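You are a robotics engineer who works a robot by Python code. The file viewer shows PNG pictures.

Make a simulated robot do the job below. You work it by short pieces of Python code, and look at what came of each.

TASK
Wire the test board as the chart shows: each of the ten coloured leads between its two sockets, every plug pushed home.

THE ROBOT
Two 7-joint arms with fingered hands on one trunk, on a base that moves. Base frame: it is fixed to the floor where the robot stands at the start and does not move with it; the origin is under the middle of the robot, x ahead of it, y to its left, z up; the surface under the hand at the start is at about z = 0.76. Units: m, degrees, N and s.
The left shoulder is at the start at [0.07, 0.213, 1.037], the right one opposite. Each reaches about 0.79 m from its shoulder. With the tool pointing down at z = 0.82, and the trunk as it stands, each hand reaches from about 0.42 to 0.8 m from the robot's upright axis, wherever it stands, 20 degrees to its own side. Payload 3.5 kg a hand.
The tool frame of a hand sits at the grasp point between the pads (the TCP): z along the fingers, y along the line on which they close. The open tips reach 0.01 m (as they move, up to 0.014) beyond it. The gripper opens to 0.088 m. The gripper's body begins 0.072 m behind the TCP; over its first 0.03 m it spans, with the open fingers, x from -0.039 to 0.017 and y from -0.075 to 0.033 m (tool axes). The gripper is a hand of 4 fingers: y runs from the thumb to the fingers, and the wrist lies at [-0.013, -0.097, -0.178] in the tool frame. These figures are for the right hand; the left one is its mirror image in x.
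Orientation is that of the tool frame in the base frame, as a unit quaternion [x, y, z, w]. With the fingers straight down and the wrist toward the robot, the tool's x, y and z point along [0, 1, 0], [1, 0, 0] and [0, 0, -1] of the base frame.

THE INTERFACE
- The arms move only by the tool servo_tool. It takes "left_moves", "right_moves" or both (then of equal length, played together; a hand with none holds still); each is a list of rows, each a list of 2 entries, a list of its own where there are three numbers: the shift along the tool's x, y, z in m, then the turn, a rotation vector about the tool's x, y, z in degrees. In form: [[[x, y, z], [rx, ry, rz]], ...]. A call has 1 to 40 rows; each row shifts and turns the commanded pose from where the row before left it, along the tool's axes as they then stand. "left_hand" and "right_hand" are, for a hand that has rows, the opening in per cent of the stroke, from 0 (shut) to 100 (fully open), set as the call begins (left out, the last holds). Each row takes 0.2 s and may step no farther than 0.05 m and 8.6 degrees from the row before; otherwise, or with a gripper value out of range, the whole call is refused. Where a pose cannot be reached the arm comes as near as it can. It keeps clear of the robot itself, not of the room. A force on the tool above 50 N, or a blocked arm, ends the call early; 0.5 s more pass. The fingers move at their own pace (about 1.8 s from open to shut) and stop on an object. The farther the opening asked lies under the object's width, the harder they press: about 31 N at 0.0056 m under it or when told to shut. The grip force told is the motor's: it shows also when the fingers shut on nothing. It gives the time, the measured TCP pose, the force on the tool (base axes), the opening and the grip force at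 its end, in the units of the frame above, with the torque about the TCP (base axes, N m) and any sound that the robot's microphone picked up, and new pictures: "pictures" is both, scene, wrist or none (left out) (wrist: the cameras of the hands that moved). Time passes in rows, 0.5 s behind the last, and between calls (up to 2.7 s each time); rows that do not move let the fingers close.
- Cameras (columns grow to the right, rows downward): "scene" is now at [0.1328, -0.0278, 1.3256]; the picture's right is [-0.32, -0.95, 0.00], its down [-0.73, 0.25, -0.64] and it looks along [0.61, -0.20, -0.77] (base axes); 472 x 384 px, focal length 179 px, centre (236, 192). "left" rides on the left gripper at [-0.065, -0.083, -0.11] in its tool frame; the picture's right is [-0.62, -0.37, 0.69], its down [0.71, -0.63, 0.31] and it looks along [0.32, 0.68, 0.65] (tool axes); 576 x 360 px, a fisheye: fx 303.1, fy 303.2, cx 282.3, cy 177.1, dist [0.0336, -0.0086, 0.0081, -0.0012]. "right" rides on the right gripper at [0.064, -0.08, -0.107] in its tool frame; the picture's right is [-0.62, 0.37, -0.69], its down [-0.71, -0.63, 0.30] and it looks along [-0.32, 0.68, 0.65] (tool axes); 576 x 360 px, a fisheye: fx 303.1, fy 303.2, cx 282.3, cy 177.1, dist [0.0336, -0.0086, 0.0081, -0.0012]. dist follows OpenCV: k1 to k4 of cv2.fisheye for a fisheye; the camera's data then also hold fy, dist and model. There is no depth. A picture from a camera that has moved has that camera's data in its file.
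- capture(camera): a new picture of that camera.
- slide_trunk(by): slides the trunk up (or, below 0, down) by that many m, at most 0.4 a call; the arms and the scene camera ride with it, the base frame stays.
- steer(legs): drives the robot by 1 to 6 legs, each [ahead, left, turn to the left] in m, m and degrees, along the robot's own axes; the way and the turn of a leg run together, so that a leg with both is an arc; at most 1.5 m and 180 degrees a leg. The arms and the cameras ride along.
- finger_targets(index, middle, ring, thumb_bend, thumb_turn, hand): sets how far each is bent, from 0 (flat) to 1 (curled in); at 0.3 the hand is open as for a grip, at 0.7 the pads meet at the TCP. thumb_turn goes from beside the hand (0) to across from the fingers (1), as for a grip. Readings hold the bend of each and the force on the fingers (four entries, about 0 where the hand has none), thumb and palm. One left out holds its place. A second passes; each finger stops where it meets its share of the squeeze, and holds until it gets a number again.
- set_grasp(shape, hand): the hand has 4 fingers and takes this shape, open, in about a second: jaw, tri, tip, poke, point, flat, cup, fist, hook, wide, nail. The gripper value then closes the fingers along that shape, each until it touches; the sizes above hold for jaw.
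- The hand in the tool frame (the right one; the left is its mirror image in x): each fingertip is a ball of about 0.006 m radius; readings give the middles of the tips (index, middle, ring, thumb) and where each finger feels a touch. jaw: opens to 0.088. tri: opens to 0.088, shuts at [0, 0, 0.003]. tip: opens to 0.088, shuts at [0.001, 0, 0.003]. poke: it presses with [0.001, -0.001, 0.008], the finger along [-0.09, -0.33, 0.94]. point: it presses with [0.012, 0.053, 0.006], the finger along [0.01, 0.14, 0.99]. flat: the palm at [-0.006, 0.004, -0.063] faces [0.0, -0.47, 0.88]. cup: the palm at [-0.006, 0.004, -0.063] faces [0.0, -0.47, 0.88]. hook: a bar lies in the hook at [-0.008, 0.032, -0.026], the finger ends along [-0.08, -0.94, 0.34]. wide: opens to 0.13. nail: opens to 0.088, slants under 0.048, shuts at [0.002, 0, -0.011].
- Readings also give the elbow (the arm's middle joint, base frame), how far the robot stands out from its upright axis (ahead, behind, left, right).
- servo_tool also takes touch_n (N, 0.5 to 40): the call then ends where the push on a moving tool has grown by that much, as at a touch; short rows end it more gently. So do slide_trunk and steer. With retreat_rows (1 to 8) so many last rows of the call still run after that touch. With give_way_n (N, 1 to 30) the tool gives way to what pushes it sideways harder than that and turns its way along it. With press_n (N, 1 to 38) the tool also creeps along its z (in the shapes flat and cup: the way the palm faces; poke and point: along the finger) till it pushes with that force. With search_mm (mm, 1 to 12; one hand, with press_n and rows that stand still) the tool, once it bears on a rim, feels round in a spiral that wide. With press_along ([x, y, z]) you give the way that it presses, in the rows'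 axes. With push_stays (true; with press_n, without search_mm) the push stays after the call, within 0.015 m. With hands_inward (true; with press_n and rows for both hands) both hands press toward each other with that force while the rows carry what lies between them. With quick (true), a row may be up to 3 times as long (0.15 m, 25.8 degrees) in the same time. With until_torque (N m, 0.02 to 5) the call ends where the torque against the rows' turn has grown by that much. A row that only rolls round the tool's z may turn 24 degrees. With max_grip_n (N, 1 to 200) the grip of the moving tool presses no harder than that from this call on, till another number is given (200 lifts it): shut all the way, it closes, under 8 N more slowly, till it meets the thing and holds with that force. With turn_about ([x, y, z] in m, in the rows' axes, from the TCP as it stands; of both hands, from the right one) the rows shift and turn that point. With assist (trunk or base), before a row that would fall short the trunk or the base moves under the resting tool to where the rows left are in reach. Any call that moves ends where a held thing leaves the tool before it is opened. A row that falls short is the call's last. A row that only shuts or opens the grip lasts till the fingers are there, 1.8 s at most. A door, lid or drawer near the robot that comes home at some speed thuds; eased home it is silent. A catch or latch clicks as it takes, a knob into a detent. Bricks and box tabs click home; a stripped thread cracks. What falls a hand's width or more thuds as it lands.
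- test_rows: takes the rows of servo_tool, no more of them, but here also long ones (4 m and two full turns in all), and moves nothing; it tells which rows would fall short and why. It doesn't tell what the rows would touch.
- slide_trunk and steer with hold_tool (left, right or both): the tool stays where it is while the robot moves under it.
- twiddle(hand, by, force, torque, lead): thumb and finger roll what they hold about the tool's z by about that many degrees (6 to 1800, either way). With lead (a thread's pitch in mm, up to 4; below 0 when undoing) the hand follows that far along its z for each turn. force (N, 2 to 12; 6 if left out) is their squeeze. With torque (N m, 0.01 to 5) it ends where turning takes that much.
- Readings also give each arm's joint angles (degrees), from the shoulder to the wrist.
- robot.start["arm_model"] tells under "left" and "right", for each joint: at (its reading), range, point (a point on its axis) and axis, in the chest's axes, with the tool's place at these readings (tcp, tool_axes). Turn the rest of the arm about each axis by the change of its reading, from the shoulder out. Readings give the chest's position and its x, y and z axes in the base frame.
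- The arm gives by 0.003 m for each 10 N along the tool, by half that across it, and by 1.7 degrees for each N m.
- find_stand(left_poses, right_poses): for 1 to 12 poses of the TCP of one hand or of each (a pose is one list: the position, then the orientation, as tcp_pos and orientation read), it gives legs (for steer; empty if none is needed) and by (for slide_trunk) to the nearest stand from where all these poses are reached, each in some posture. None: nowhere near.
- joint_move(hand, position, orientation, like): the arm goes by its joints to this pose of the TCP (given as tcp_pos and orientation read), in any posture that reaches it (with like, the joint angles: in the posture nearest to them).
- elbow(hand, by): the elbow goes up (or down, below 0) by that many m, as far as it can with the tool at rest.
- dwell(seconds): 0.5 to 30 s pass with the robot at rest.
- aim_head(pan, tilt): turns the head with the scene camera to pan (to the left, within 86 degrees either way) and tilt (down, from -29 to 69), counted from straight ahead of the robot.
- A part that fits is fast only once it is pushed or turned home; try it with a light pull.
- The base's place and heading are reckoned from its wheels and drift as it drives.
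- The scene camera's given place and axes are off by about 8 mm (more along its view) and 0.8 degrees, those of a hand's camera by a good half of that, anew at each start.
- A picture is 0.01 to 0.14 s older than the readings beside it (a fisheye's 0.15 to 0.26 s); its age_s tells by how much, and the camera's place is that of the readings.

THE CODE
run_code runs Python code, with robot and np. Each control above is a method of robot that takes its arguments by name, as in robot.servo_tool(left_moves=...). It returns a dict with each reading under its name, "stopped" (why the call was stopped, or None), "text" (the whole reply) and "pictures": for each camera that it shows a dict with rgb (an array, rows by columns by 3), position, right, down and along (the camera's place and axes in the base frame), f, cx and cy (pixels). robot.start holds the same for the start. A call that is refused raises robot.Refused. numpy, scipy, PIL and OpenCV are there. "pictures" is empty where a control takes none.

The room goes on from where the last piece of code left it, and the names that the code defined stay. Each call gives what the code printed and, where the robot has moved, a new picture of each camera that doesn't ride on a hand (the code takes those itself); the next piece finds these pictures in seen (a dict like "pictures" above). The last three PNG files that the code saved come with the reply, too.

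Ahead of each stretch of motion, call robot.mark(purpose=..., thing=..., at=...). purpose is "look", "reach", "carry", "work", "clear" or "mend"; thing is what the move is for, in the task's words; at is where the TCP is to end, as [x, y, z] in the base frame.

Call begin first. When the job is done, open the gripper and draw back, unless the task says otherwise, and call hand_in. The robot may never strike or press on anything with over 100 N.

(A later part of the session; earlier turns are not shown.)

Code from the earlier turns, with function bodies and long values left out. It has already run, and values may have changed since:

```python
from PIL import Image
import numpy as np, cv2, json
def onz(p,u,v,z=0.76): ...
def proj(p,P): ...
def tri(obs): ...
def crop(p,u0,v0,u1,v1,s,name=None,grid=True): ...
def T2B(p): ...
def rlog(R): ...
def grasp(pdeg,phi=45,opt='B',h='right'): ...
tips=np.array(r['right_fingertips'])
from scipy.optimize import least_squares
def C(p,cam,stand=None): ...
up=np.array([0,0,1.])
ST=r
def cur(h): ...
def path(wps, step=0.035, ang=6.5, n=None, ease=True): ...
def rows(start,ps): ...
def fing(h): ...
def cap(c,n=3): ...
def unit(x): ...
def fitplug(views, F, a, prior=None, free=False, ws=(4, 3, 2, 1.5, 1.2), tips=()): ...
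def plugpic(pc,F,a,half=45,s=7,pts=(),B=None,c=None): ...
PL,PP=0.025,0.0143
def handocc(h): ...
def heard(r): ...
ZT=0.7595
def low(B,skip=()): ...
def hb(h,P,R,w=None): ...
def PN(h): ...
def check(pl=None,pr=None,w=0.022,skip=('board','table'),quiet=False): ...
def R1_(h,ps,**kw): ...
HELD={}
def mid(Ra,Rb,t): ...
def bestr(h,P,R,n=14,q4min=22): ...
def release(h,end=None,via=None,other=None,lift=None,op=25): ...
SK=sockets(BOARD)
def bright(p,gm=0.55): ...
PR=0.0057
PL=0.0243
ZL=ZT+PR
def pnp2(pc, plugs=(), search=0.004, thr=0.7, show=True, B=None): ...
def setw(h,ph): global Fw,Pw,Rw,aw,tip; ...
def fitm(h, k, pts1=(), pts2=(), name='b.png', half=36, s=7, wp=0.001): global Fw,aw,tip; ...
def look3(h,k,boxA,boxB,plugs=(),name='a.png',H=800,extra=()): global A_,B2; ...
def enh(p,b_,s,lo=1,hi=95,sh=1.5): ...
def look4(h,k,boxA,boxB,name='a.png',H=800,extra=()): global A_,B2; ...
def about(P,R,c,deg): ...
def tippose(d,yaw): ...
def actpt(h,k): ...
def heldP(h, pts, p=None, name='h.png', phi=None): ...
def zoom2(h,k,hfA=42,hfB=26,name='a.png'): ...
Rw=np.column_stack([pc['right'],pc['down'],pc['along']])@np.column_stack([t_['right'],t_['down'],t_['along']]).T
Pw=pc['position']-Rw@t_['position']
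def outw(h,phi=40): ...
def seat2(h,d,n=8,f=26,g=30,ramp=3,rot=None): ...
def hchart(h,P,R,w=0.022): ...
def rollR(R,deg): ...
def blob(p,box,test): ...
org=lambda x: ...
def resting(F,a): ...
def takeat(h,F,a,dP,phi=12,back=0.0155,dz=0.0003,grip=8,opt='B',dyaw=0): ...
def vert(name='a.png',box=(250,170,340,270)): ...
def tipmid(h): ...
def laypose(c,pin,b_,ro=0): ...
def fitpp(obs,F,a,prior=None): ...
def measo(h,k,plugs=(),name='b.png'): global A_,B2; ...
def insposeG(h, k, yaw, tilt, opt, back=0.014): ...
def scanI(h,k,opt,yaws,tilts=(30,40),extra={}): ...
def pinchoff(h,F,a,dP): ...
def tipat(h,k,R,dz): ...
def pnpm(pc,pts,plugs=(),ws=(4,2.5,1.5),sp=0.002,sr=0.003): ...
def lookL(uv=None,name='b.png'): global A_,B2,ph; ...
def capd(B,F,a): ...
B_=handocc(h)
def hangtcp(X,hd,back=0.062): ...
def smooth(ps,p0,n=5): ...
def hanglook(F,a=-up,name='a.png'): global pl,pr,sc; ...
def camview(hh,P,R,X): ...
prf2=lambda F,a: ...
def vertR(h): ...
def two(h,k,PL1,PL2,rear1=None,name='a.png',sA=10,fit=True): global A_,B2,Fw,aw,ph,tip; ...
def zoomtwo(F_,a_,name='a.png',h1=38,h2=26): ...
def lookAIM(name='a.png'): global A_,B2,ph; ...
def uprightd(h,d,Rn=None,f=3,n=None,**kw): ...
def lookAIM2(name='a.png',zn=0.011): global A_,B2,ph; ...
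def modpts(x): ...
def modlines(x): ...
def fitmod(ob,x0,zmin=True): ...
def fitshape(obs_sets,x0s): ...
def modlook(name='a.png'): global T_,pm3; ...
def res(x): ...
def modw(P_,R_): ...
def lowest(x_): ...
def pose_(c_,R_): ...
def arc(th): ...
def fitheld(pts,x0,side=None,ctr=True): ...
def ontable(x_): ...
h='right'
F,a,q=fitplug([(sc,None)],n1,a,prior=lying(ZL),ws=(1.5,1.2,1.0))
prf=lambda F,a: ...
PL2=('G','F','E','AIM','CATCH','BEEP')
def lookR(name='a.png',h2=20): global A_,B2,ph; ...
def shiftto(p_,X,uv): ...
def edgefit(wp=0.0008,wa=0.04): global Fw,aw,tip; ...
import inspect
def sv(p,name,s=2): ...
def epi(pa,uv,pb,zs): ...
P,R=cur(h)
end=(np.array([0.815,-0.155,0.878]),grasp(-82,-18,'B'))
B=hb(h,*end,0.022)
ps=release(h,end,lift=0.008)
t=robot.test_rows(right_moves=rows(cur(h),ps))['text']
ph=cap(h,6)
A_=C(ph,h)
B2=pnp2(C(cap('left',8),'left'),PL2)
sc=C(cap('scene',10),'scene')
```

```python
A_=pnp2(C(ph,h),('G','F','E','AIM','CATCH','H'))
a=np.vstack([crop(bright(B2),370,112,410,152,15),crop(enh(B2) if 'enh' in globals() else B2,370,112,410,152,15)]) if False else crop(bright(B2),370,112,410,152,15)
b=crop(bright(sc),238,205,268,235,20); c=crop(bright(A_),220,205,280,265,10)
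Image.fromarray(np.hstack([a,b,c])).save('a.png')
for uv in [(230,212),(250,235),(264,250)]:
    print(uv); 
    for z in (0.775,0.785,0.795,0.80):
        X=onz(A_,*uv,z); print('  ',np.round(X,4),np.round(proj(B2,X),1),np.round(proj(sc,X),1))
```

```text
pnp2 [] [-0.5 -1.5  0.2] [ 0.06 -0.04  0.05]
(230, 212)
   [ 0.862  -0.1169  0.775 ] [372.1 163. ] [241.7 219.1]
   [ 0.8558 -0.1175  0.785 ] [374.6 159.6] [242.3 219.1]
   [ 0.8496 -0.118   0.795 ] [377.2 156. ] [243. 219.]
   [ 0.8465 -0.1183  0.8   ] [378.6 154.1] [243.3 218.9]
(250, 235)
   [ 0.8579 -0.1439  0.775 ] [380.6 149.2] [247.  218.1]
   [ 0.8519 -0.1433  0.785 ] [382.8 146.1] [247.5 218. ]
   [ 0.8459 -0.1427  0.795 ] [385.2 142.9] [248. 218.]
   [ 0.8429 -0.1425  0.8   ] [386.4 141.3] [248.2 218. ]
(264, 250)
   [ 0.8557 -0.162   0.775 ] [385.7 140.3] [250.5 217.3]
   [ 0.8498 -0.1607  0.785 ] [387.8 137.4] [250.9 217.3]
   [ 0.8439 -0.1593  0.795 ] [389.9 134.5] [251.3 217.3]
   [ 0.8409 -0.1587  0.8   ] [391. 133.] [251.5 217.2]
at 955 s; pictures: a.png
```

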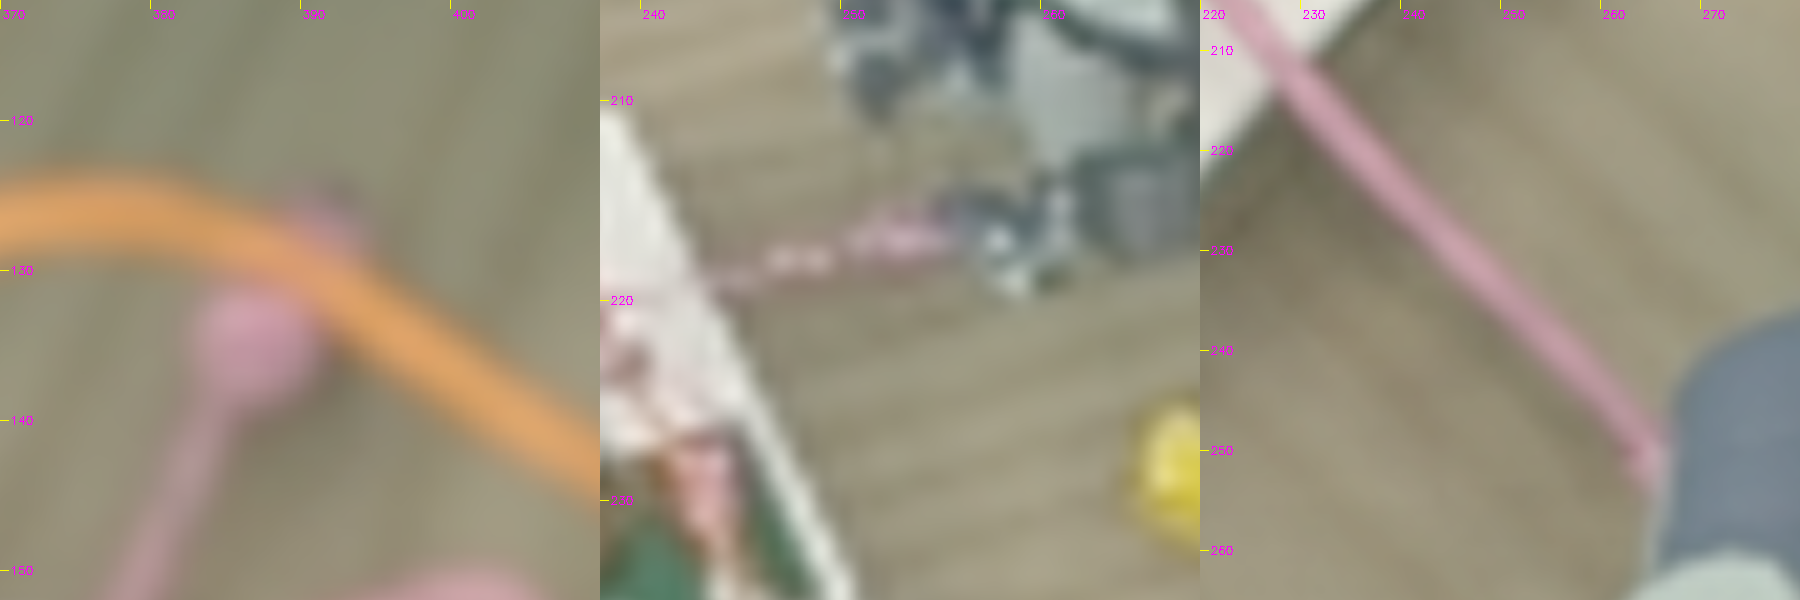

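```python
def restT(F,a): return [(min(F[2]+PP*a[2]-0.0018,F[2]-PR*np.sqrt(1-a[2]**2))-ZT)/0.0003]
obs=[(A_,-PL-0.0085,(264.5,250.8),0.7),(B2,-PL,(387.2,134.6),0.5),(B2,0,(391.2,128.2),0.5),(sc,-PL,(251.8,216.9),0.7)]
def res(x):
    F_=x[:3]; a_=unit(x[3:6]); return np.concatenate([(proj(p_,F_+s_*a_)-np.array(uv))/w for p_,s_,uv,w in obs]+[restT(F_,a_),[np.linalg.norm(x[3:6])-1]])
s=least_squares(res,np.r_[0.853,-0.195,0.766,0,-0.95,-0.3],x_scale=[1e-3]*3+[0.05]*3); F2,a2=s.x[:3],unit(s.x[3:6])
print(np.round(F2,4),np.round(a2,3),'yaw %.1f pitch %.1f'%(np.degrees(np.arctan2(a2[1],a2[0])),np.degrees(np.arcsin(-a2[2]))),np.round(s.fun,1))
Image.fromarray(np.hstack([plugpic(bright(B2),F2,a2,20,15),plugpic(bright(A_),F2,a2,50,6),plugpic(bright(sc),F2,a2,15,20)])).save('a.png')
# the cords standing near H, from the two hand views
for nm,uv,zs in (('brown top',(128,169),(0.84,0.85,0.86,0.87)),('brown mid',(92,245),(0.84,0.85,0.86,0.87)),('brown far',(62,358),(0.82,0.83,0.84,0.85,0.86)),('pink top',(167,195),(0.84,0.85,0.86,0.87)),('pink',(158,140),(0.84,0.85,0.86,0.87))):
    print(nm,[(tuple(np.round(onz(A_,*uv,z),3)),tuple(np.round(proj(B2,onz(A_,*uv,z))))) for z in zs])
sv(B2,'b.png')
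```

```text
[ 0.8583 -0.1926  0.7671] [ 0.151 -0.906 -0.396] yaw -80.5 pitch 23.3 [ 1.6 -0.2  1.3  1.8 -0.4  0.7  0.6 -0.2  0.3 -0. ]
brown top [((np.float64(0.793), np.float64(-0.056), np.float64(0.84)), (np.float64(395.0), np.float64(185.0))), ((np.float64(0.789), np.float64(-0.06), np.float64(0.85)), (np.float64(399.0), np.float64(178.0))), ((np.float64(0.784), np.float64(-0.065), np.float64(0.86)), (np.float64(403.0), np.float64(171.0))), ((np.float64(0.78), np.float64(-0.069), np.float64(0.87)), (np.float64(407.0), np.float64(163.0)))]
brown mid [((np.float64(0.745), np.float64(-0.079), np.float64(0.84)), (np.float64(441.0), np.float64(177.0))), ((np.float64(0.743), np.float64(-0.082), np.float64(0.85)), (np.float64(443.0), np.float64(170.0))), ((np.float64(0.742), np.float64(-0.085), np.float64(0.86)), (np.float64(445.0), np.float64(163.0))), ((np.float64(0.74), np.float64(-0.088), np.float64(0.87)), (np.float64(447.0), np.float64(155.0)))]
brown far [((np.float64(0.688), np.float64(-0.107), np.float64(0.82)), (np.float64(492.0), np.float64(176.0))), ((np.float64(0.69), np.float64(-0.108), np.float64(0.83)), (np.float64(492.0), np.float64(170.0))), ((np.float64(0.691), np.float64(-0.11), np.float64(0.84)), (np.float64(492.0), np.float64(164.0))), ((np.float64(0.693), np.float64(-0.111), np.float64(0.85)), (np.float64(491.0), np.float64(157.0))), ((np.float64(0.695), np.float64(-0.112), np.float64(0.86)), (np.float64(491.0), np.float64(151.0)))]
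pink top [((np.float64(0.8), np.float64(-0.085), np.float64(0.84)), (np.float64(398.0), np.float64(163.0))), ((np.float64(0.795), np.float64(-0.088), np.float64(0.85)), (np.float64(402.0), np.float64(157.0))), ((np.float64(0.79), np.float64(-0.091), np.float64(0.86)), (np.float64(405.0), np.float64(151.0))), ((np.float64(0.785), np.float64(-0.093), np.float64(0.87)), (np.float64(409.0), np.float64(144.0)))]
pink [((np.float64(0.824), np.float64(-0.051), np.float64(0.84)), (np.float64(370.0), np.float64(183.0))), ((np.float64(0.818), np.float64(-0.056), np.float64(0.85)), (np.float64(374.0), np.float64(176.0))), ((np.float64(0.812), np.float64(-0.06), np.float64(0.86)), (np.float64(379.0), np.float64(169.0))), ((np.float64(0.805), np.float64(-0.065), np.float64(0.87)), (np.float64(384.0), np.float64(162.0)))]
at 955 s; pictures: a.png, b.png
```

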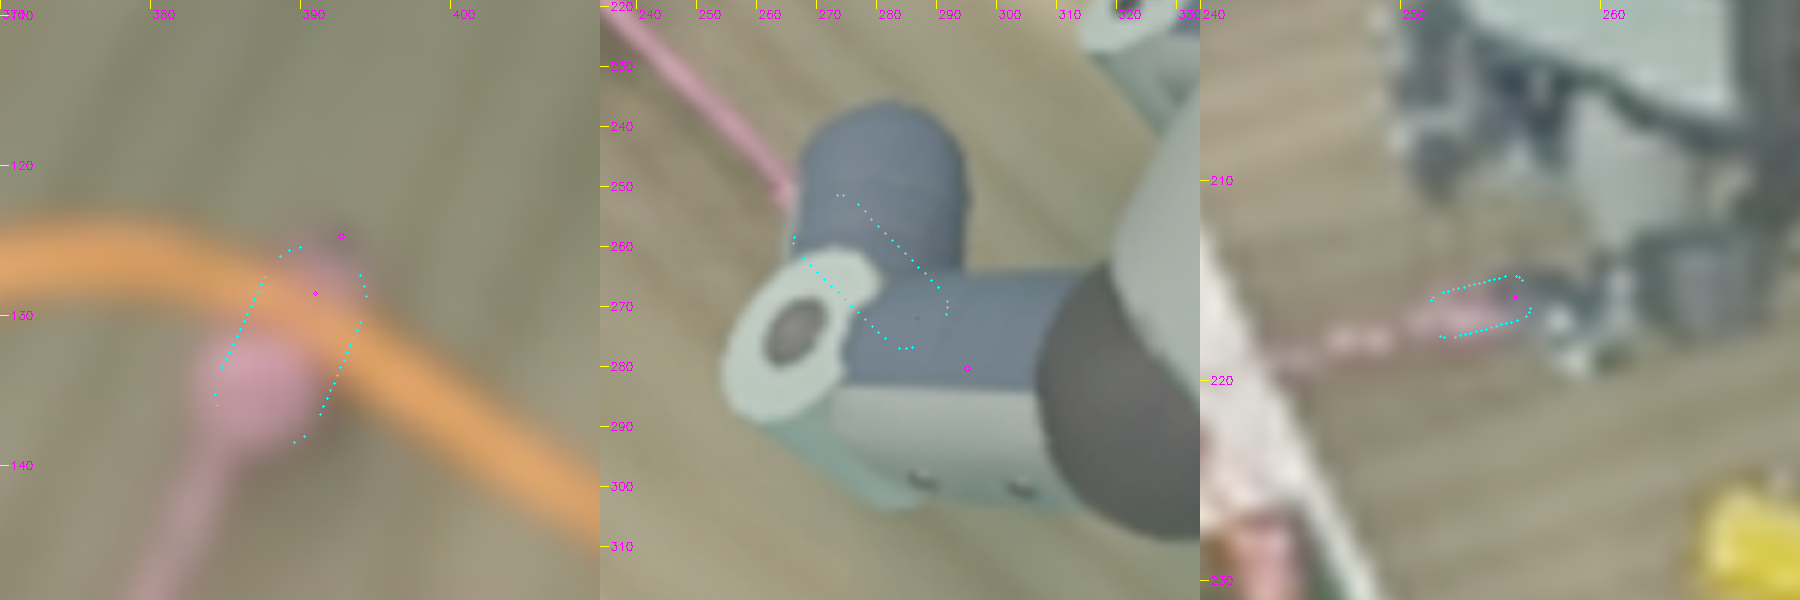

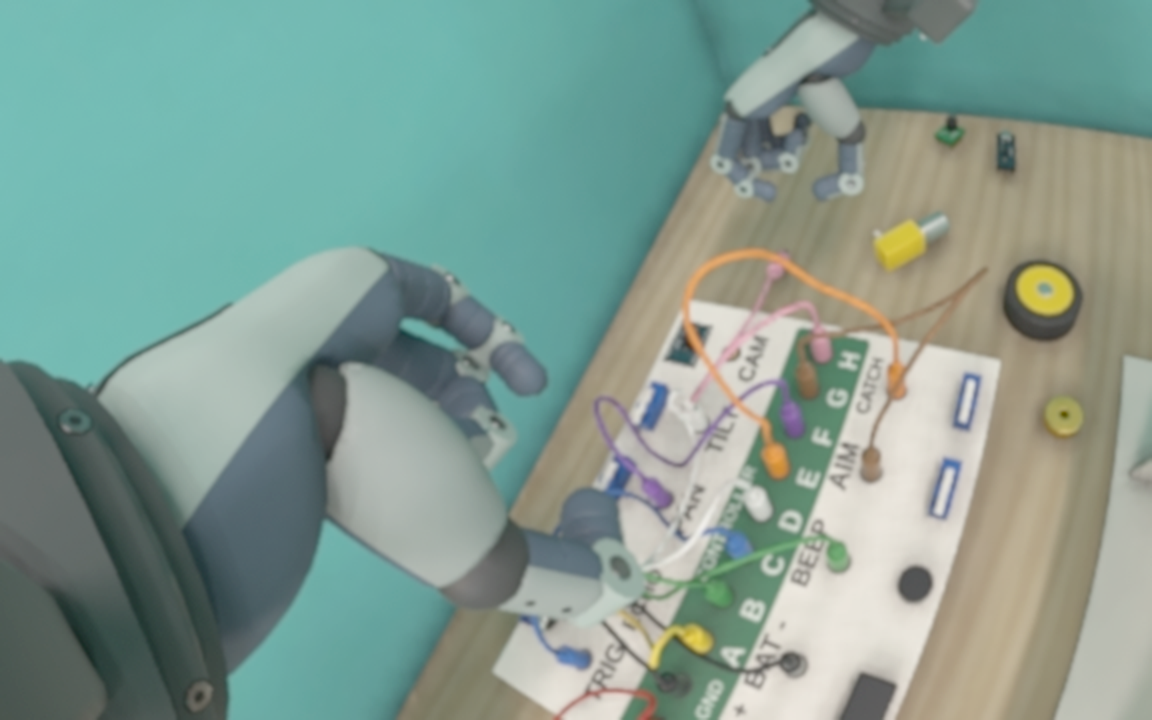

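```python
print(PN(h))
def dens(pl,st=0.004):
    pl=np.array(pl); return np.vstack([np.linspace(pl[i],pl[i+1],max(2,int(np.linalg.norm(pl[i+1]-pl[i])/st))) for i in range(len(pl)-1)])
CORDS={'brown':dens([(0.79,-0.065,0.83),(0.784,-0.065,0.862),(0.742,-0.085,0.86),(0.693,-0.112,0.86)]),
 'pinkH':dens([(0.791,-0.093,0.83),(0.79,-0.091,0.86),(0.815,-0.058,0.857),(0.85,-0.025,0.83)]),
 'orange':dens([(0.73,-0.085,0.83),(0.733,-0.083,0.86),(0.76,-0.065,0.91),(0.80,-0.045,0.95)])}
def cordc(B): return {k_:round(float((np.linalg.norm(B[:,None,:3]-c_[None],axis=2)-B[:,3:4]).min()-0.0015),3) for k_,c_ in CORDS.items()}
def pinchpose(F,a,yaw,ph_,back=0.017,out=0.0015):
    R=grasp(yaw,ph_,'B',h); return F-back*a-out*R[:,2]-R@PN(h),R
for yaw in (-82,-72,-62):
    for ph_ in (0,8,15,22):
        P,R=pinchpose(F2,a2,yaw,ph_); B=hb(h,P,R,0.022); lo=low(B)
        print(yaw,ph_,{k_:(round(v[0],3),v[1]) for k_,v in lo.items() if v[0]<0.02},cordc(B),'arm %.3f'%bestr(h,P,R,n=6)[0])
```

```text
[ 0.0022 -0.002  -0.0108]
-82 0 {'table': (0.009, 17)} {'brown': 0.029, 'pinkH': 0.028, 'orange': 0.033} arm 0.116
-82 8 {'table': (0.009, 17)} {'brown': 0.013, 'pinkH': 0.018, 'orange': 0.019} arm 0.121
-82 15 {'table': (0.009, 17)} {'brown': 0.002, 'pinkH': 0.014, 'orange': 0.012} arm 0.121
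-82 22 {'table': (0.009, 17), 'CATCH': (0.008, 12), 'H': (0.017, 12)} {'brown': -0.0, 'pinkH': 0.015, 'orange': 0.008} arm 0.113
-72 0 {'table': (0.009, 17)} {'brown': 0.04, 'pinkH': 0.045, 'orange': 0.045} arm 0.113
-72 8 {'table': (0.009, 17)} {'brown': 0.024, 'pinkH': 0.036, 'orange': 0.03} arm 0.119
-72 15 {'table': (0.009, 17)} {'brown': 0.012, 'pinkH': 0.032, 'orange': 0.018} arm 0.120
-72 22 {'table': (0.009, 17), 'CATCH': (0.013, 12)} {'brown': 0.007, 'pinkH': 0.031, 'orange': 0.009} arm 0.115
-62 0 {'table': (0.009, 17)} {'brown': 0.053, 'pinkH': 0.063, 'orange': 0.061} arm 0.110
-62 8 {'table': (0.009, 17)} {'brown': 0.037, 'pinkH': 0.055, 'orange': 0.047} arm 0.115
-62 15 {'table': (0.009, 17)} {'brown': 0.025, 'pinkH': 0.051, 'orange': 0.036} arm 0.118
-62 22 {'table': (0.009, 17)} {'brown': 0.018, 'pinkH': 0.049, 'orange': 0.026} arm 0.115
at 955 s; pictures: none, as the robot has not moved
```

```python
Tg,Rg=pinchpose(F2,a2,-77,12); P,R=cur(h)
ps=path([(P,R),(Tg+0.055*up+np.array([-0.005,0,0]),mid(R,Rg,0.8)),(Tg+0.022*up,Rg)],step=0.02)
check(pr=ps); print([cordc(hb(h,*p_,0.022)) for p_ in ps[-3:]])
t=robot.test_rows(right_moves=rows(cur(h),ps))['text']; print(t[:30])
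if t.startswith('every'):
    robot.mark(purpose='reach',thing='second pink plug',at=list(T2B(Tg)))
    r=R1_(h,ps+[ps[-1]]); print(heard(r))
ph=cap(h,6); A_=C(ph,h); B2=pnp2(C(cap('left',8),'left'),PL2)
sv(A_,'a.png'); Image.fromarray(np.hstack([plugpic(bright(A_),F2,a2,45,7),plugpic(bright(B2),F2,a2,21,15)])).save('b.png')
```

```text
right 7 rows; near: {} end q [ 91.   3.  -7.  74.  -9.  22. -21.] 
arm gap 0.185
[{'brown': 0.05, 'pinkH': 0.056, 'orange': 0.035}, {'brown': 0.029, 'pinkH': 0.037, 'orange': 0.024}, {'brown': 0.02, 'pinkH': 0.03, 'orange': 0.02}]
every row is in reach
right fi
t 958.0 stopped None base [0.3113, 0.0254, -18.6] chest [0.3175, 0.0221, 1.2613]
right T [ 0.8557 -0.1788  0.7872] F [-0.2, 0.1, -0.1] w 0.022 gf 0.1 q [91.3, 3.3, -7.1, 75.3, -8.4, 22.9, -21.7] elbT [ 0.645 -0.143  1.24 ]
  err right [-2.9  1.9  0.1] [-0.4  0.1  0.3]
[]
pnp2 [] [-1.1  0.4  0.2] [-0.04 -0.14  0.04]
at 958 s; pictures: scene, a.png, b.png
```

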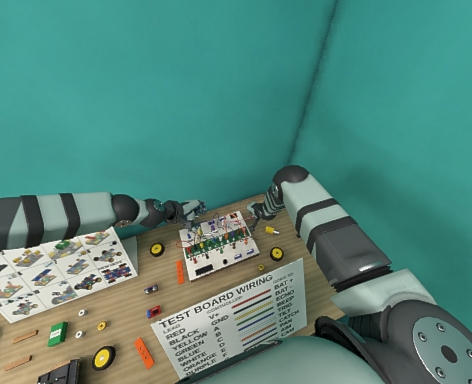

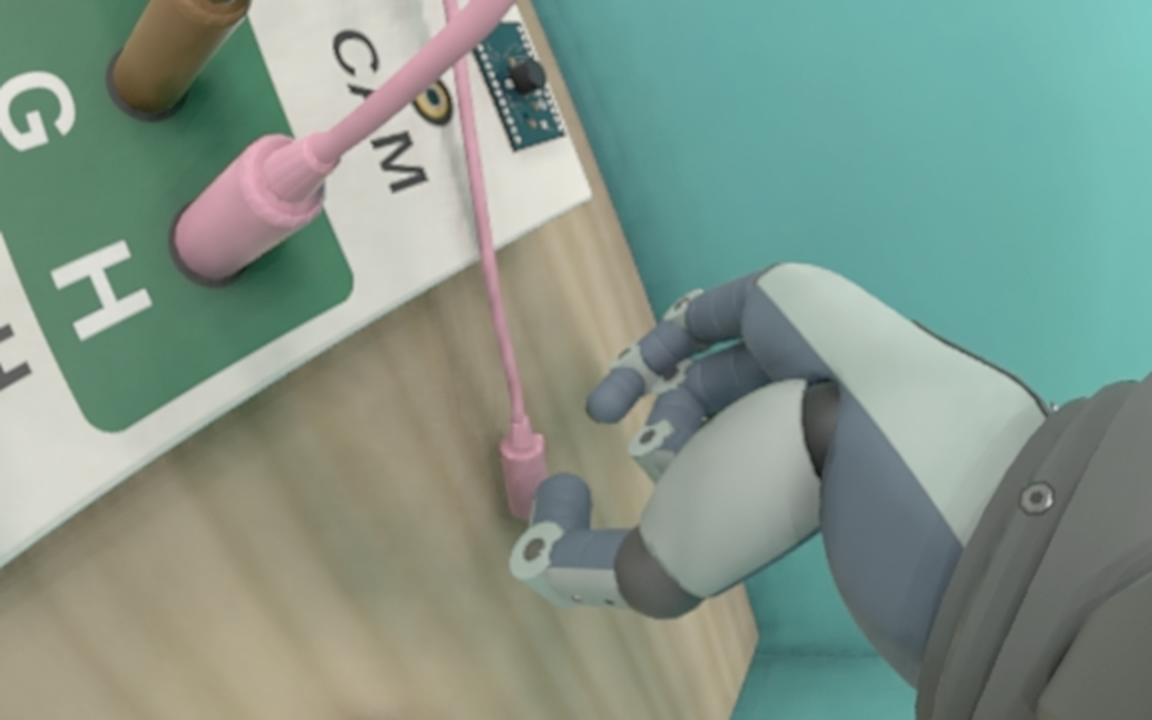

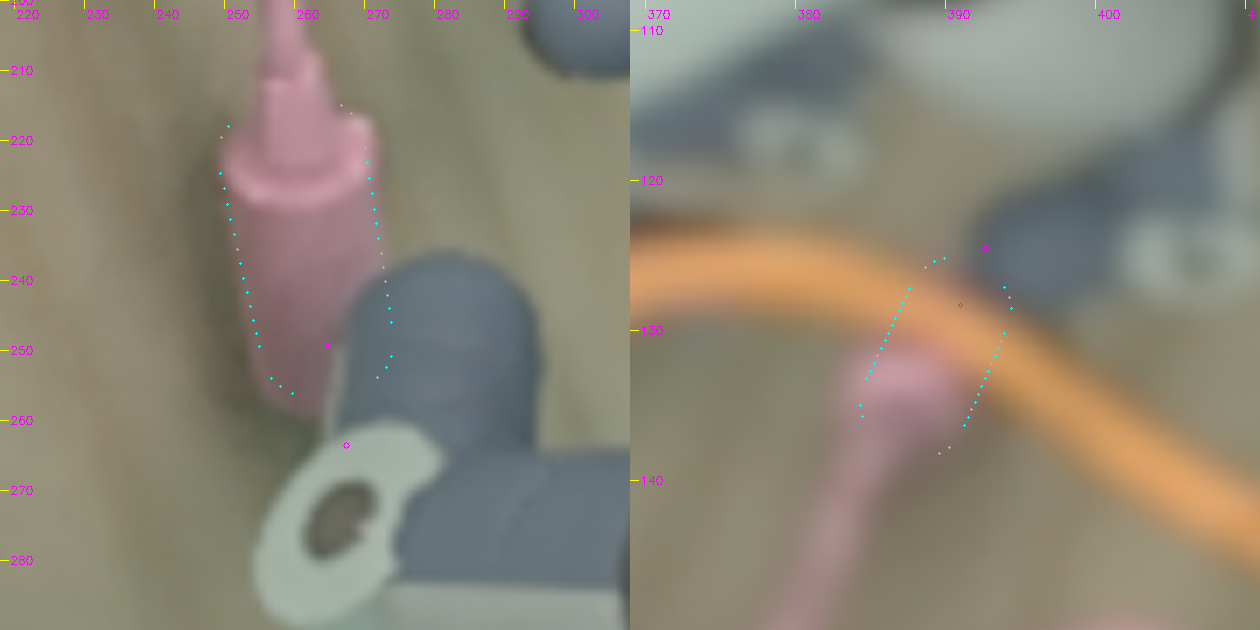

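```python
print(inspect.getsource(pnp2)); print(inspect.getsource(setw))
print([ (k_,np.round(proj(A_,SK[k_]),1)) for k_ in ('G','H','CAM')])
B_=handocc(h)
Fa,aa,q=fitplug([(A_,B_)],F2+np.array([0,-0.001,0]),a2,prior=restT,ws=(4,3,2,1.5,1.2)); print(np.round(Fa,4),np.round(aa,3),'yaw %.1f pitch %.1f'%(np.degrees(np.arctan2(aa[1],aa[0])),np.degrees(np.arcsin(-aa[2]))),q)
print('left pred',np.round(proj(B2,Fa),1),np.round(proj(B2,Fa-PL*aa),1))
P,R=cur(h); tips=np.array(ST[h+'_fingertips']); print('tips in left view',np.round(proj(B2,P+R@tips[0]),1),np.round(proj(B2,P+R@tips[3]),1))
Image.fromarray(np.hstack([plugpic(bright(A_),Fa,aa,45,7,pts=[Fa-PL*aa,Fa-(PL+0.0085)*aa]),crop(bright(B2),365,105,407,147,15)])).save('b.png')
Image.fromarray(crop(bright(A_),40,10,260,160,5)).save('a.png')
```

```text
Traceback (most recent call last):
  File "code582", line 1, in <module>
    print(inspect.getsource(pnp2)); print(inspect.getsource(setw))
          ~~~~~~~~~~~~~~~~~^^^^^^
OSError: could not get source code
at 958 s; pictures: none, as the robot has not moved
```

```python
print([ (k_,np.round(proj(A_,SK[k_]),1)) for k_ in ('G','H','CAM')])
B_=handocc(h)
Fa,aa,q=fitplug([(A_,B_)],F2+np.array([0,-0.001,0]),a2,prior=restT,ws=(4,3,2,1.5,1.2)); print(np.round(Fa,4),np.round(aa,3),'yaw %.1f pitch %.1f'%(np.degrees(np.arctan2(aa[1],aa[0])),np.degrees(np.arcsin(-aa[2]))),q)
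print('left pred',np.round(proj(B2,Fa),1),np.round(proj(B2,Fa-PL*aa),1))
P,R=cur(h); tips=np.array(ST[h+'_fingertips']); print('tips in left view',np.round(proj(B2,P+R@tips[0]),1),np.round(proj(B2,P+R@tips[3]),1))
Image.fromarray(np.hstack([plugpic(bright(A_),Fa,aa,45,7,pts=[Fa-PL*aa,Fa-(PL+0.0085)*aa]),crop(bright(B2),365,105,407,147,15)])).save('b.png')
Image.fromarray(crop(bright(A_),40,10,260,160,5)).save('a.png')
```

```text
[('G', array([70.9, 30.5])), ('H', array([101.6, 109.8])), ('CAM', array([212.3,  40.7]))]
[ 0.8567 -0.1862  0.7694] [ 0.35  -0.744 -0.569] yaw -64.8 pitch 34.7 [(21, 21)]
left pred [390.5 130.5] [390.4 134.3]
tips in left view [375.4 125.5] [397.5 123.8]
at 958 s; pictures: b.png, a.png
```

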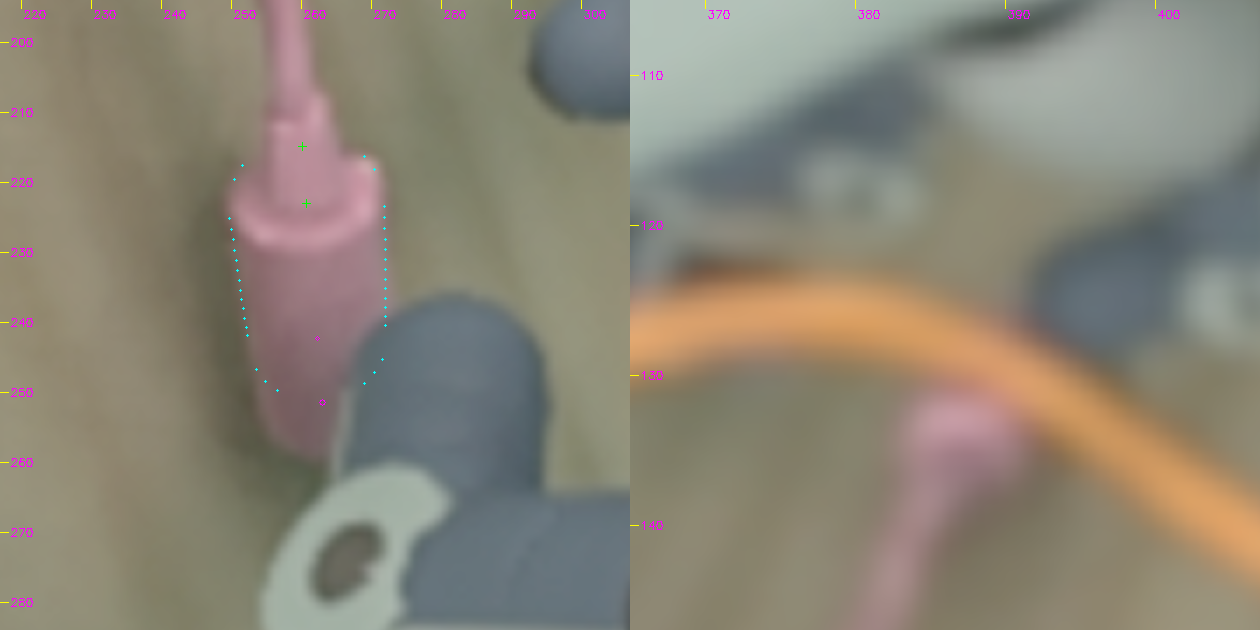

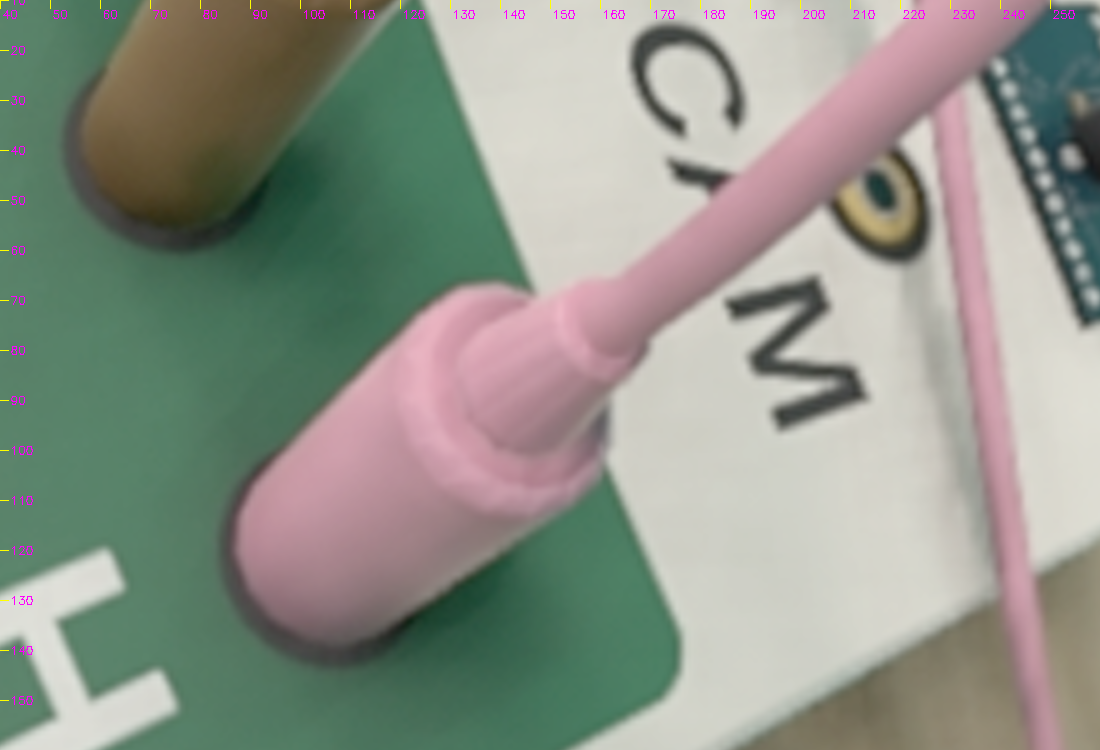

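```python
def fitobs(obs,F,a,prior):
    def res(x):
        F_=x[:3]; a_=unit(x[3:6]); return np.concatenate([(proj(p_,F_+s_*a_)-np.array(uv))/w for p_,s_,uv,w in obs]+[prior(F_,a_),[np.linalg.norm(x[3:6])-1]])
    s=least_squares(res,np.r_[F,a],x_scale=[1e-3]*3+[0.05]*3); F,a=s.x[:3],unit(s.x[3:6])
    print(np.round(F,4),np.round(a,3),'yaw %.1f pitch %.1f'%(np.degrees(np.arctan2(a[1],a[0])),np.degrees(np.arcsin(-a[2]))),'pinch',np.round(F-0.017*a,4),np.round(s.fun,1)); return F,a
ro=lambda p:[(p,-PL,(260.7,222.2),0.5),(p,-PL-0.0085,(259.6,211.3),0.7),(p,0,(263.8,252.5),0.7)]
lo_=[(B2,-PL,(387.4,134.5),0.5),(B2,0,(391.2,128.2),0.5)]
Fa,aa=fitobs(ro(A_),F2,a2,restT); Fb,ab=fitobs(ro(A_)+lo_,F2,a2,restT)
```

```text
(pc, pts, plugs=(), ws=(4, 2.5, 1.5), sp=0.002, sr=0.003)
[ 0.8563 -0.1933  0.7673] [ 0.091 -0.902 -0.423] yaw -84.2 pitch 25.0 pinch [ 0.8547 -0.1779  0.7745] [ 0.1  0.8 -0.1 -0.8 -0.  -0.3 -0.  -0. ]
[ 0.8571 -0.1938  0.767 ] [ 0.095 -0.908 -0.409] yaw -84.1 pitch 24.2 pinch [ 0.8555 -0.1783  0.774 ] [ 0.2  0.4 -0.3 -1.   0.9 -0.6  1.   0.1  1.3 -0.6 -0.5 -0. ]
at 958 s; pictures: none, as the robot has not moved
```

```python
A0=C(ph,h)
A_=pnpm(A0,[(SK['CAM'],(215.6,48.6)),(SK['H'],(106.3,121)),(SK['G'],(73.8,39.5))]); setw(h,ph)
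Fc,ac=fitobs(ro(A_)+lo_,F2,a2,restT)
P,R=cur(h); print(np.round(np.degrees(rlog(Rw@R.T)),2))
for nm,(F_,a_),(P_,R_) in (('kin',(Fb,ab),(P,R)),('pnp',(Fc,ac),(Pw,Rw))):
    print(nm,'pinch pt in tool',np.round(R_.T@(F_-0.017*a_-P_)*1e3,1),'axis',np.round(R_.T@a_,3))
print('thumb tip in left: kin',np.round(proj(B2,P+R@tips[3]),1),'pnp',np.round(proj(B2,Pw+Rw@tips[3]),1),' right: kin',np.round(proj(A0,P+R@tips[3]),1),np.round(proj(A0,P+R@tips[0]),1),'pnp',np.round(proj(A_,Pw+Rw@tips[3]),1),np.round(proj(A_,Pw+Rw@tips[0]),1))
```

```text
pnpm shift [ 0.3  3.7 -1. ] [0.2  0.13 0.  ] [array([ 0.1, -0.4]), array([-0.3, -0.1]), array([0.1, 0.4])]
pose diff [ 1.3  4.5 -0.4]
[ 0.857  -0.1895  0.7672] [ 0.094 -0.907 -0.411] yaw -84.1 pitch 24.3 pinch [ 0.8554 -0.1741  0.7742] [ 0.9  1.5  0.3 -0.4  1.1  0.5 -0.6  4.  -0.1  3.1  0.2 -0. ]
[ 0.1  -0.23  0.15]
kin pinch pt in tool [ 3.3 -0.  12.8] axis [-0.796 -0.116  0.594]
pnp pinch pt in tool [ 3.2 -1.6 12.1] axis [-0.795 -0.12   0.594]
thumb tip in left: kin [397.5 123.8] pnp [395.9 126.2]  right: kin [280.8 253.1] [303.5 202.4] pnp [281.3 251.5] [304.  201.1]
at 958 s; pictures: none, as the robot has not moved
```

```python
P,R=cur(h); tgt=PN(h)+np.array([0,0,0.0015]); d=R@(np.array([0.0033,-0.0006,0.0125])-tgt); Rg=grasp(-79,12,'B')
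Tg=P+d+R@PN(h)-Rg@PN(h); print(np.round(d*1e3,1),cordc(hb(h,Tg,Rg,0.022)))
ps=path([(P,R),(Tg+0.011*up,Rg),(Tg,Rg)],step=0.005,ease=False)+[(Tg,Rg)]
r=R1_(h,ps,touch_n=2.5); fing(h)
ph=cap(h,6); A_=C(ph,h); B2=pnp2(C(cap('left',8),'left'),PL2); P,R=cur(h); tips=np.array(ST[h+'_fingertips'])
Image.fromarray(np.hstack([plugpic(bright(A_),Fb,ab,45,7,pts=[Fb-PL*ab,Fb-(PL+0.0085)*ab,P+R@tgt]),crop(bright(B2),365,110,407,152,15)])).save('b.png')
```

```text
[  2.1  -3.2 -21.5] {'brown': 0.01, 'pinkH': 0.021, 'orange': 0.016}
t 959.4 stopped None base [0.3113, 0.0254, -18.6] chest [0.3176, 0.022, 1.2613]
right T [ 0.8606 -0.1838  0.7647] F [0.1, -0.3, 0.4] w 0.022 gf 0.0 q [86.3, 4.0, -5.8, 69.0, -6.1, 21.9, -19.2] elbT [ 0.646 -0.148  1.214]
  err right [ 2.9 -1.7 -0.9] [ 0.  -0.2 -0.1]
right ff [0.0, 0.0, 0.0, 0.1, 0.1, 0.0] tips [0.002, 0.0171, -0.0099] [0.0017, -0.0178, -0.0106] []
pnp2 [] [-1.1  0.1  0.5] [ 0.02 -0.12  0.06]
at 959 s; pictures: scene, b.png
```

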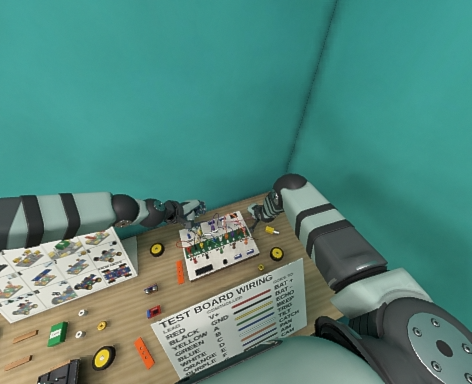

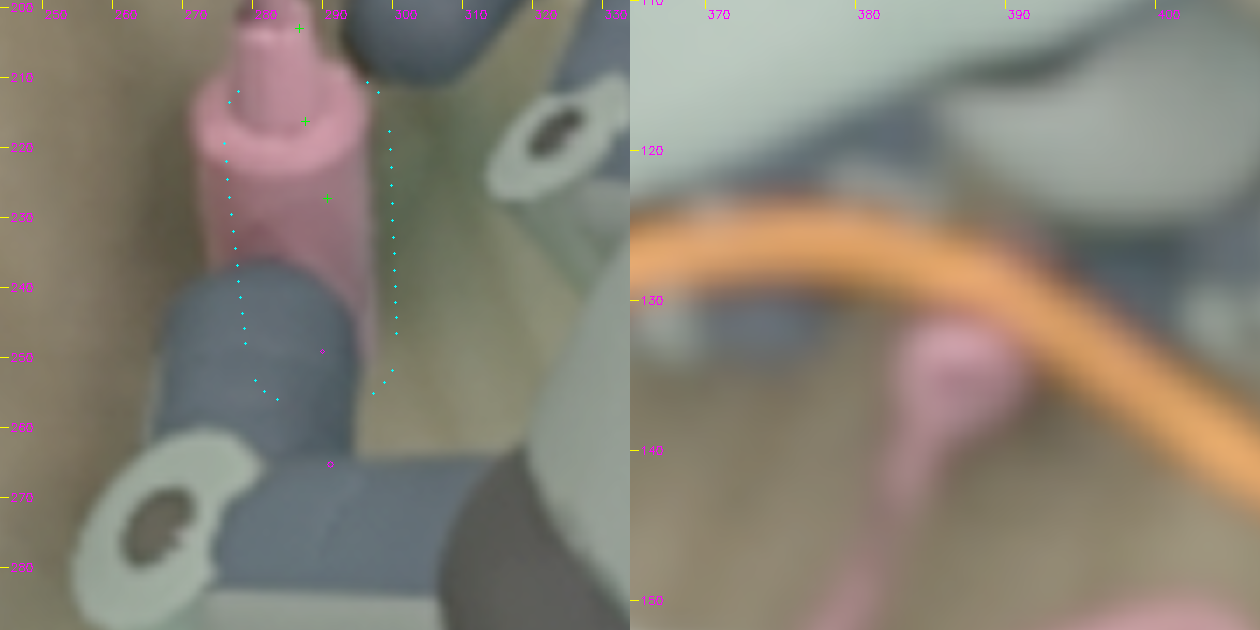

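```python
Aprev=A0
ro2=lambda p:[(p,-PL,(284.0,215.0),0.5),(p,-PL-0.0085,(283.0,201.8),0.7)]
Fd,ad=fitobs(ro2(A_)+ro(Aprev)+lo_,Fb,ab,restT)
print('tool',np.round(R.T@(Fd-0.017*ad-P)*1e3,1),np.round(R.T@ad,3))
Fe,ae=fitobs(ro2(A_)+lo_,Fb,ab,lambda F,a:restT(F,a)+[(a-ab)@e_/0.03 for e_ in np.eye(3)])
print('tool',np.round(R.T@(Fe-0.017*ae-P)*1e3,1),np.round(R.T@ae,3))
print('tips in left',np.round(proj(B2,P+R@tips[0]),1),np.round(proj(B2,P+R@tips[3]),1),'right',np.round(proj(A_,P+R@tips[0]),1),np.round(proj(A_,P+R@tips[3]),1))
Image.fromarray(np.hstack([plugpic(bright(A_),Fe,ae,45,7,pts=[Fe-PL*ae,Fe-(PL+0.0085)*ae,P+R@tgt,P+R@tips[0],P+R@tips[3]]),plugpic(bright(B2),Fe,ae,21,15,pts=[P+R@tips[0],P+R@tips[3]])])).save('b.png')
```

```text
[ 0.858  -0.1949  0.7661] [ 0.067 -0.932 -0.355] yaw -85.9 pitch 20.8 pinch [ 0.8569 -0.179   0.7721] [ 3.3  1.4  1.3  0.3 -2.4 -0.7 -3.  -2.3  1.3  0.2 -0.1  1.1  0.9 -1.
 -1.1 -0. ]
tool [ 3.7 -2.7 -8.4] [-0.834 -0.111  0.54 ]
[ 0.8577 -0.1934  0.7664] [ 0.111 -0.923 -0.369] yaw -83.2 pitch 21.7 pinch [ 0.8559 -0.1777  0.7727] [ 1.3  0.1 -0.4 -0.2  0.8  2.   0.6  0.1 -0.5  0.5 -0.5  1.3 -0. ]
tool [ 5.  -3.5 -9.3] [-0.83  -0.067  0.554]
tips in left [376.7 131.9] [397.8 131.4] right [304.2 201.2] [281.4 252. ]
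at 959 s; pictures: b.png
```

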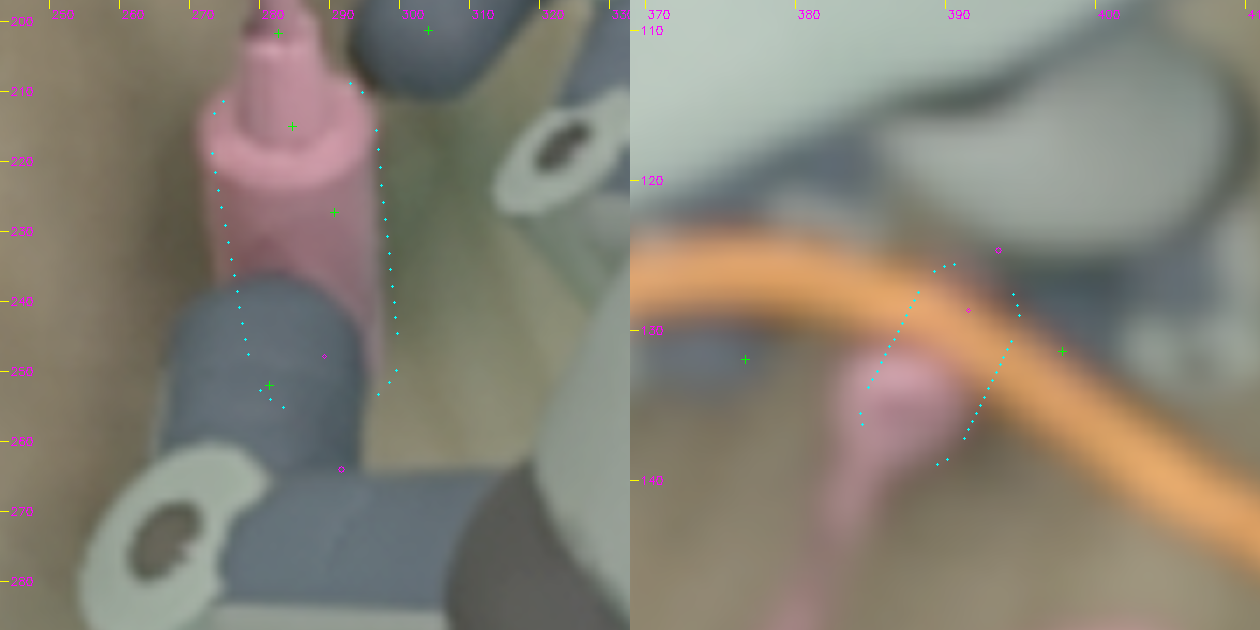

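```python
P,R=cur(h); Tg=P+R@np.array([0.0008,-0.0015,0.001])
r=R1_(h,[((P+Tg)/2,R),(Tg,R),(Tg,R),(Tg,R)],right_hand=0,max_grip_n=9); fing(h)
ph=cap(h,6); A_=C(ph,h); B2=pnp2(C(cap('left',8),'left'),PL2); P,R=cur(h); tips=np.array(ST[h+'_fingertips'])
Image.fromarray(np.hstack([plugpic(bright(A_),Fe,ae,45,7,pts=[P+R@tgt,P+R@tips[0],P+R@tips[3]]),plugpic(bright(B2),Fe,ae,21,15,pts=[P+R@tips[0],P+R@tips[3]])])).save('b.png')
```

```text
t 960.7 stopped None base [0.3113, 0.0254, -18.6] chest [0.3175, 0.0221, 1.2613]
right T [ 0.8593 -0.1844  0.7626] F [0.2, 0.0, -0.1] w 0.0087 gf 9.3 q [86.2, 4.1, -5.8, 69.3, -6.2, 22.3, -19.3] elbT [ 0.644 -0.142  1.212]
  err right [ 0.3 -1.  -1. ] [-0.  -0.  -0.1]
right ff [5.3, 0.0, 0.0, 0.0, 5.3, 0.1] tips [0.0031, 0.0083, -0.0111] [0.0029, -0.0127, -0.0114] ['right_touch: [[0.0014, 0.0035, -0.009], -, -, [0.0019, -0.0081, -0.01]]']
pnp2 [] [-1.1  0.6  0.1] [-0.06 -0.12  0.06]
at 961 s; pictures: scene, b.png
```

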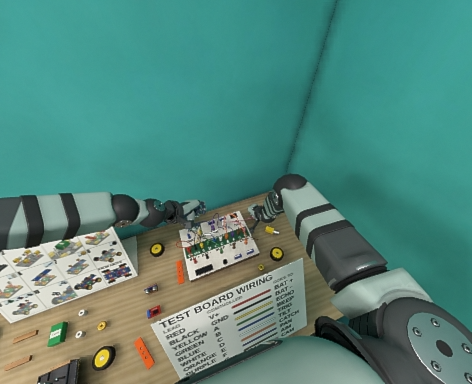

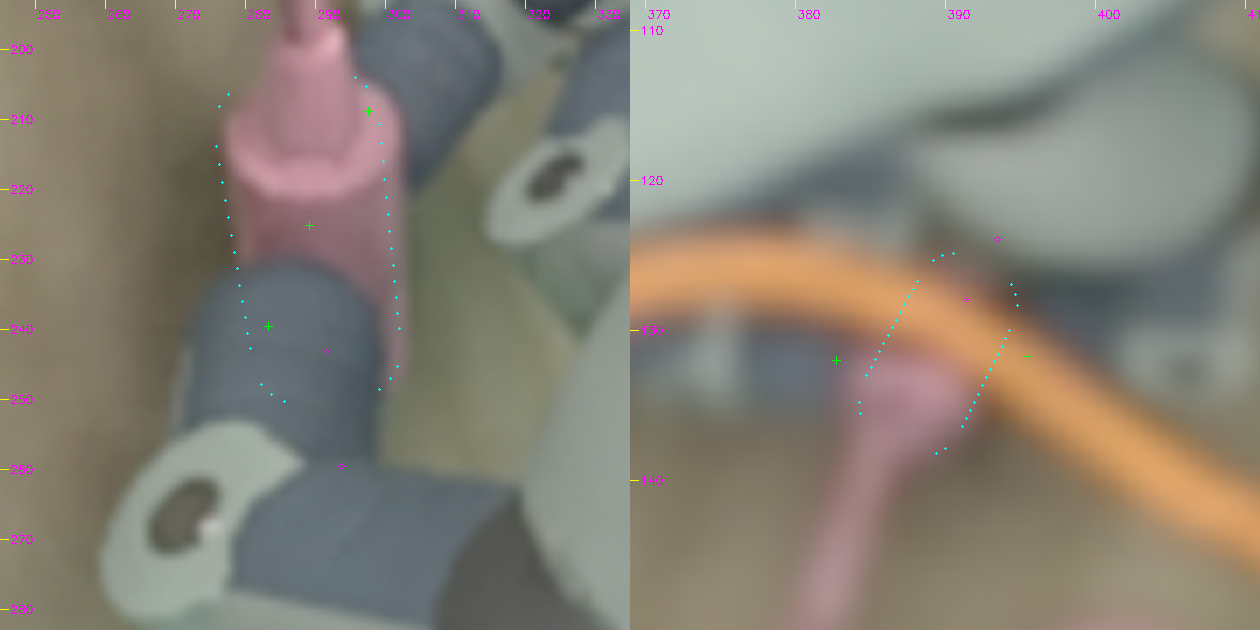

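```python
k='CAM'; Pw,Rw=cur(h); Fw,aw=Fe,ae
fitm(h,k,[(-PL,(289.7,212.2)),(-PL-0.0085,(288.6,198.6)),(0,(291.6,244.5))],[])
print(HELD[h])
for yaw in (60,70,80,90,100,110):
    s=''
    for ti in (35,45):
        R_=grasp(yaw,ti,'A'); P_=SK[k]+0.0145*up-R_@PN(h); B=hb(h,P_,R_,0.012); lo=low(B,('table',))
        s+=' | t%d '%ti+str({k_:(round(v[0],3),v[1]) for k_,v in lo.items() if v[0]<0.012})+str({k_:v for k_,v in cordc(B).items() if v<0.02})+' arm %.3f'%bestr(h,P_,R_,n=6)[0]
    print(yaw,s)
```

```text
tip [   6.4 -129.1  -35.8] axis [ 0.104 -0.905 -0.412] res [-0.1 -0.2  0.1  0.2  0.   0. ] phi 36.4 skew -4.0 along 15.2 pinch off [-0.  -0.   0.1]
(array([-0.00993674, -0.00333398, -0.00140216]), array([-0.80281666, -0.06910666,  0.59220746]), array([ 0.002325, -0.00225 , -0.010375]))
60  | t35 {'board': (0.007, 17), 'mCAM': (0.005, 25)}{'brown': 0.014, 'pinkH': -0.006, 'orange': -0.004} arm 0.063 | t45 {'board': (0.004, 44), 'mCAM': (0.005, 25), 'H': (0.01, 4)}{'brown': 0.013, 'pinkH': -0.001, 'orange': -0.009} arm 0.089
70  | t35 {'board': (0.007, 17), 'mCAM': (0.005, 25)}{'pinkH': 0.004, 'orange': -0.01} arm 0.075 | t45 {'board': (0.004, 44), 'mCAM': (0.004, 25)}{'pinkH': 0.009, 'orange': -0.0} arm 0.087
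80  | t35 {'board': (0.007, 17), 'mCAM': (0.004, 25)}{'pinkH': 0.014, 'orange': -0.004} arm 0.081 | t45 {'board': (0.004, 44), 'mCAM': (0.004, 25)}{'pinkH': 0.019, 'orange': 0.012} arm 0.074
90  | t35 {'board': (0.007, 17), 'mCAM': (0.004, 25)}{'orange': 0.008} arm 0.087 | t45 {'board': (0.004, 44), 'mCAM': (0.003, 44)}{} arm 0.066
100  | t35 {'board': (0.007, 17), 'mCAM': (0.004, 44)}{} arm 0.089 | t45 {'board': (0.004, 44), 'mCAM': (-0.001, 44)}{} arm 0.062
110  | t35 {'board': (0.007, 17), 'mCAM': (0.002, 44)}{} arm 0.082 | t45 {'board': (0.004, 44), 'mCAM': (-0.004, 44)}{} arm 0.042
at 961 s; pictures: b.png
```

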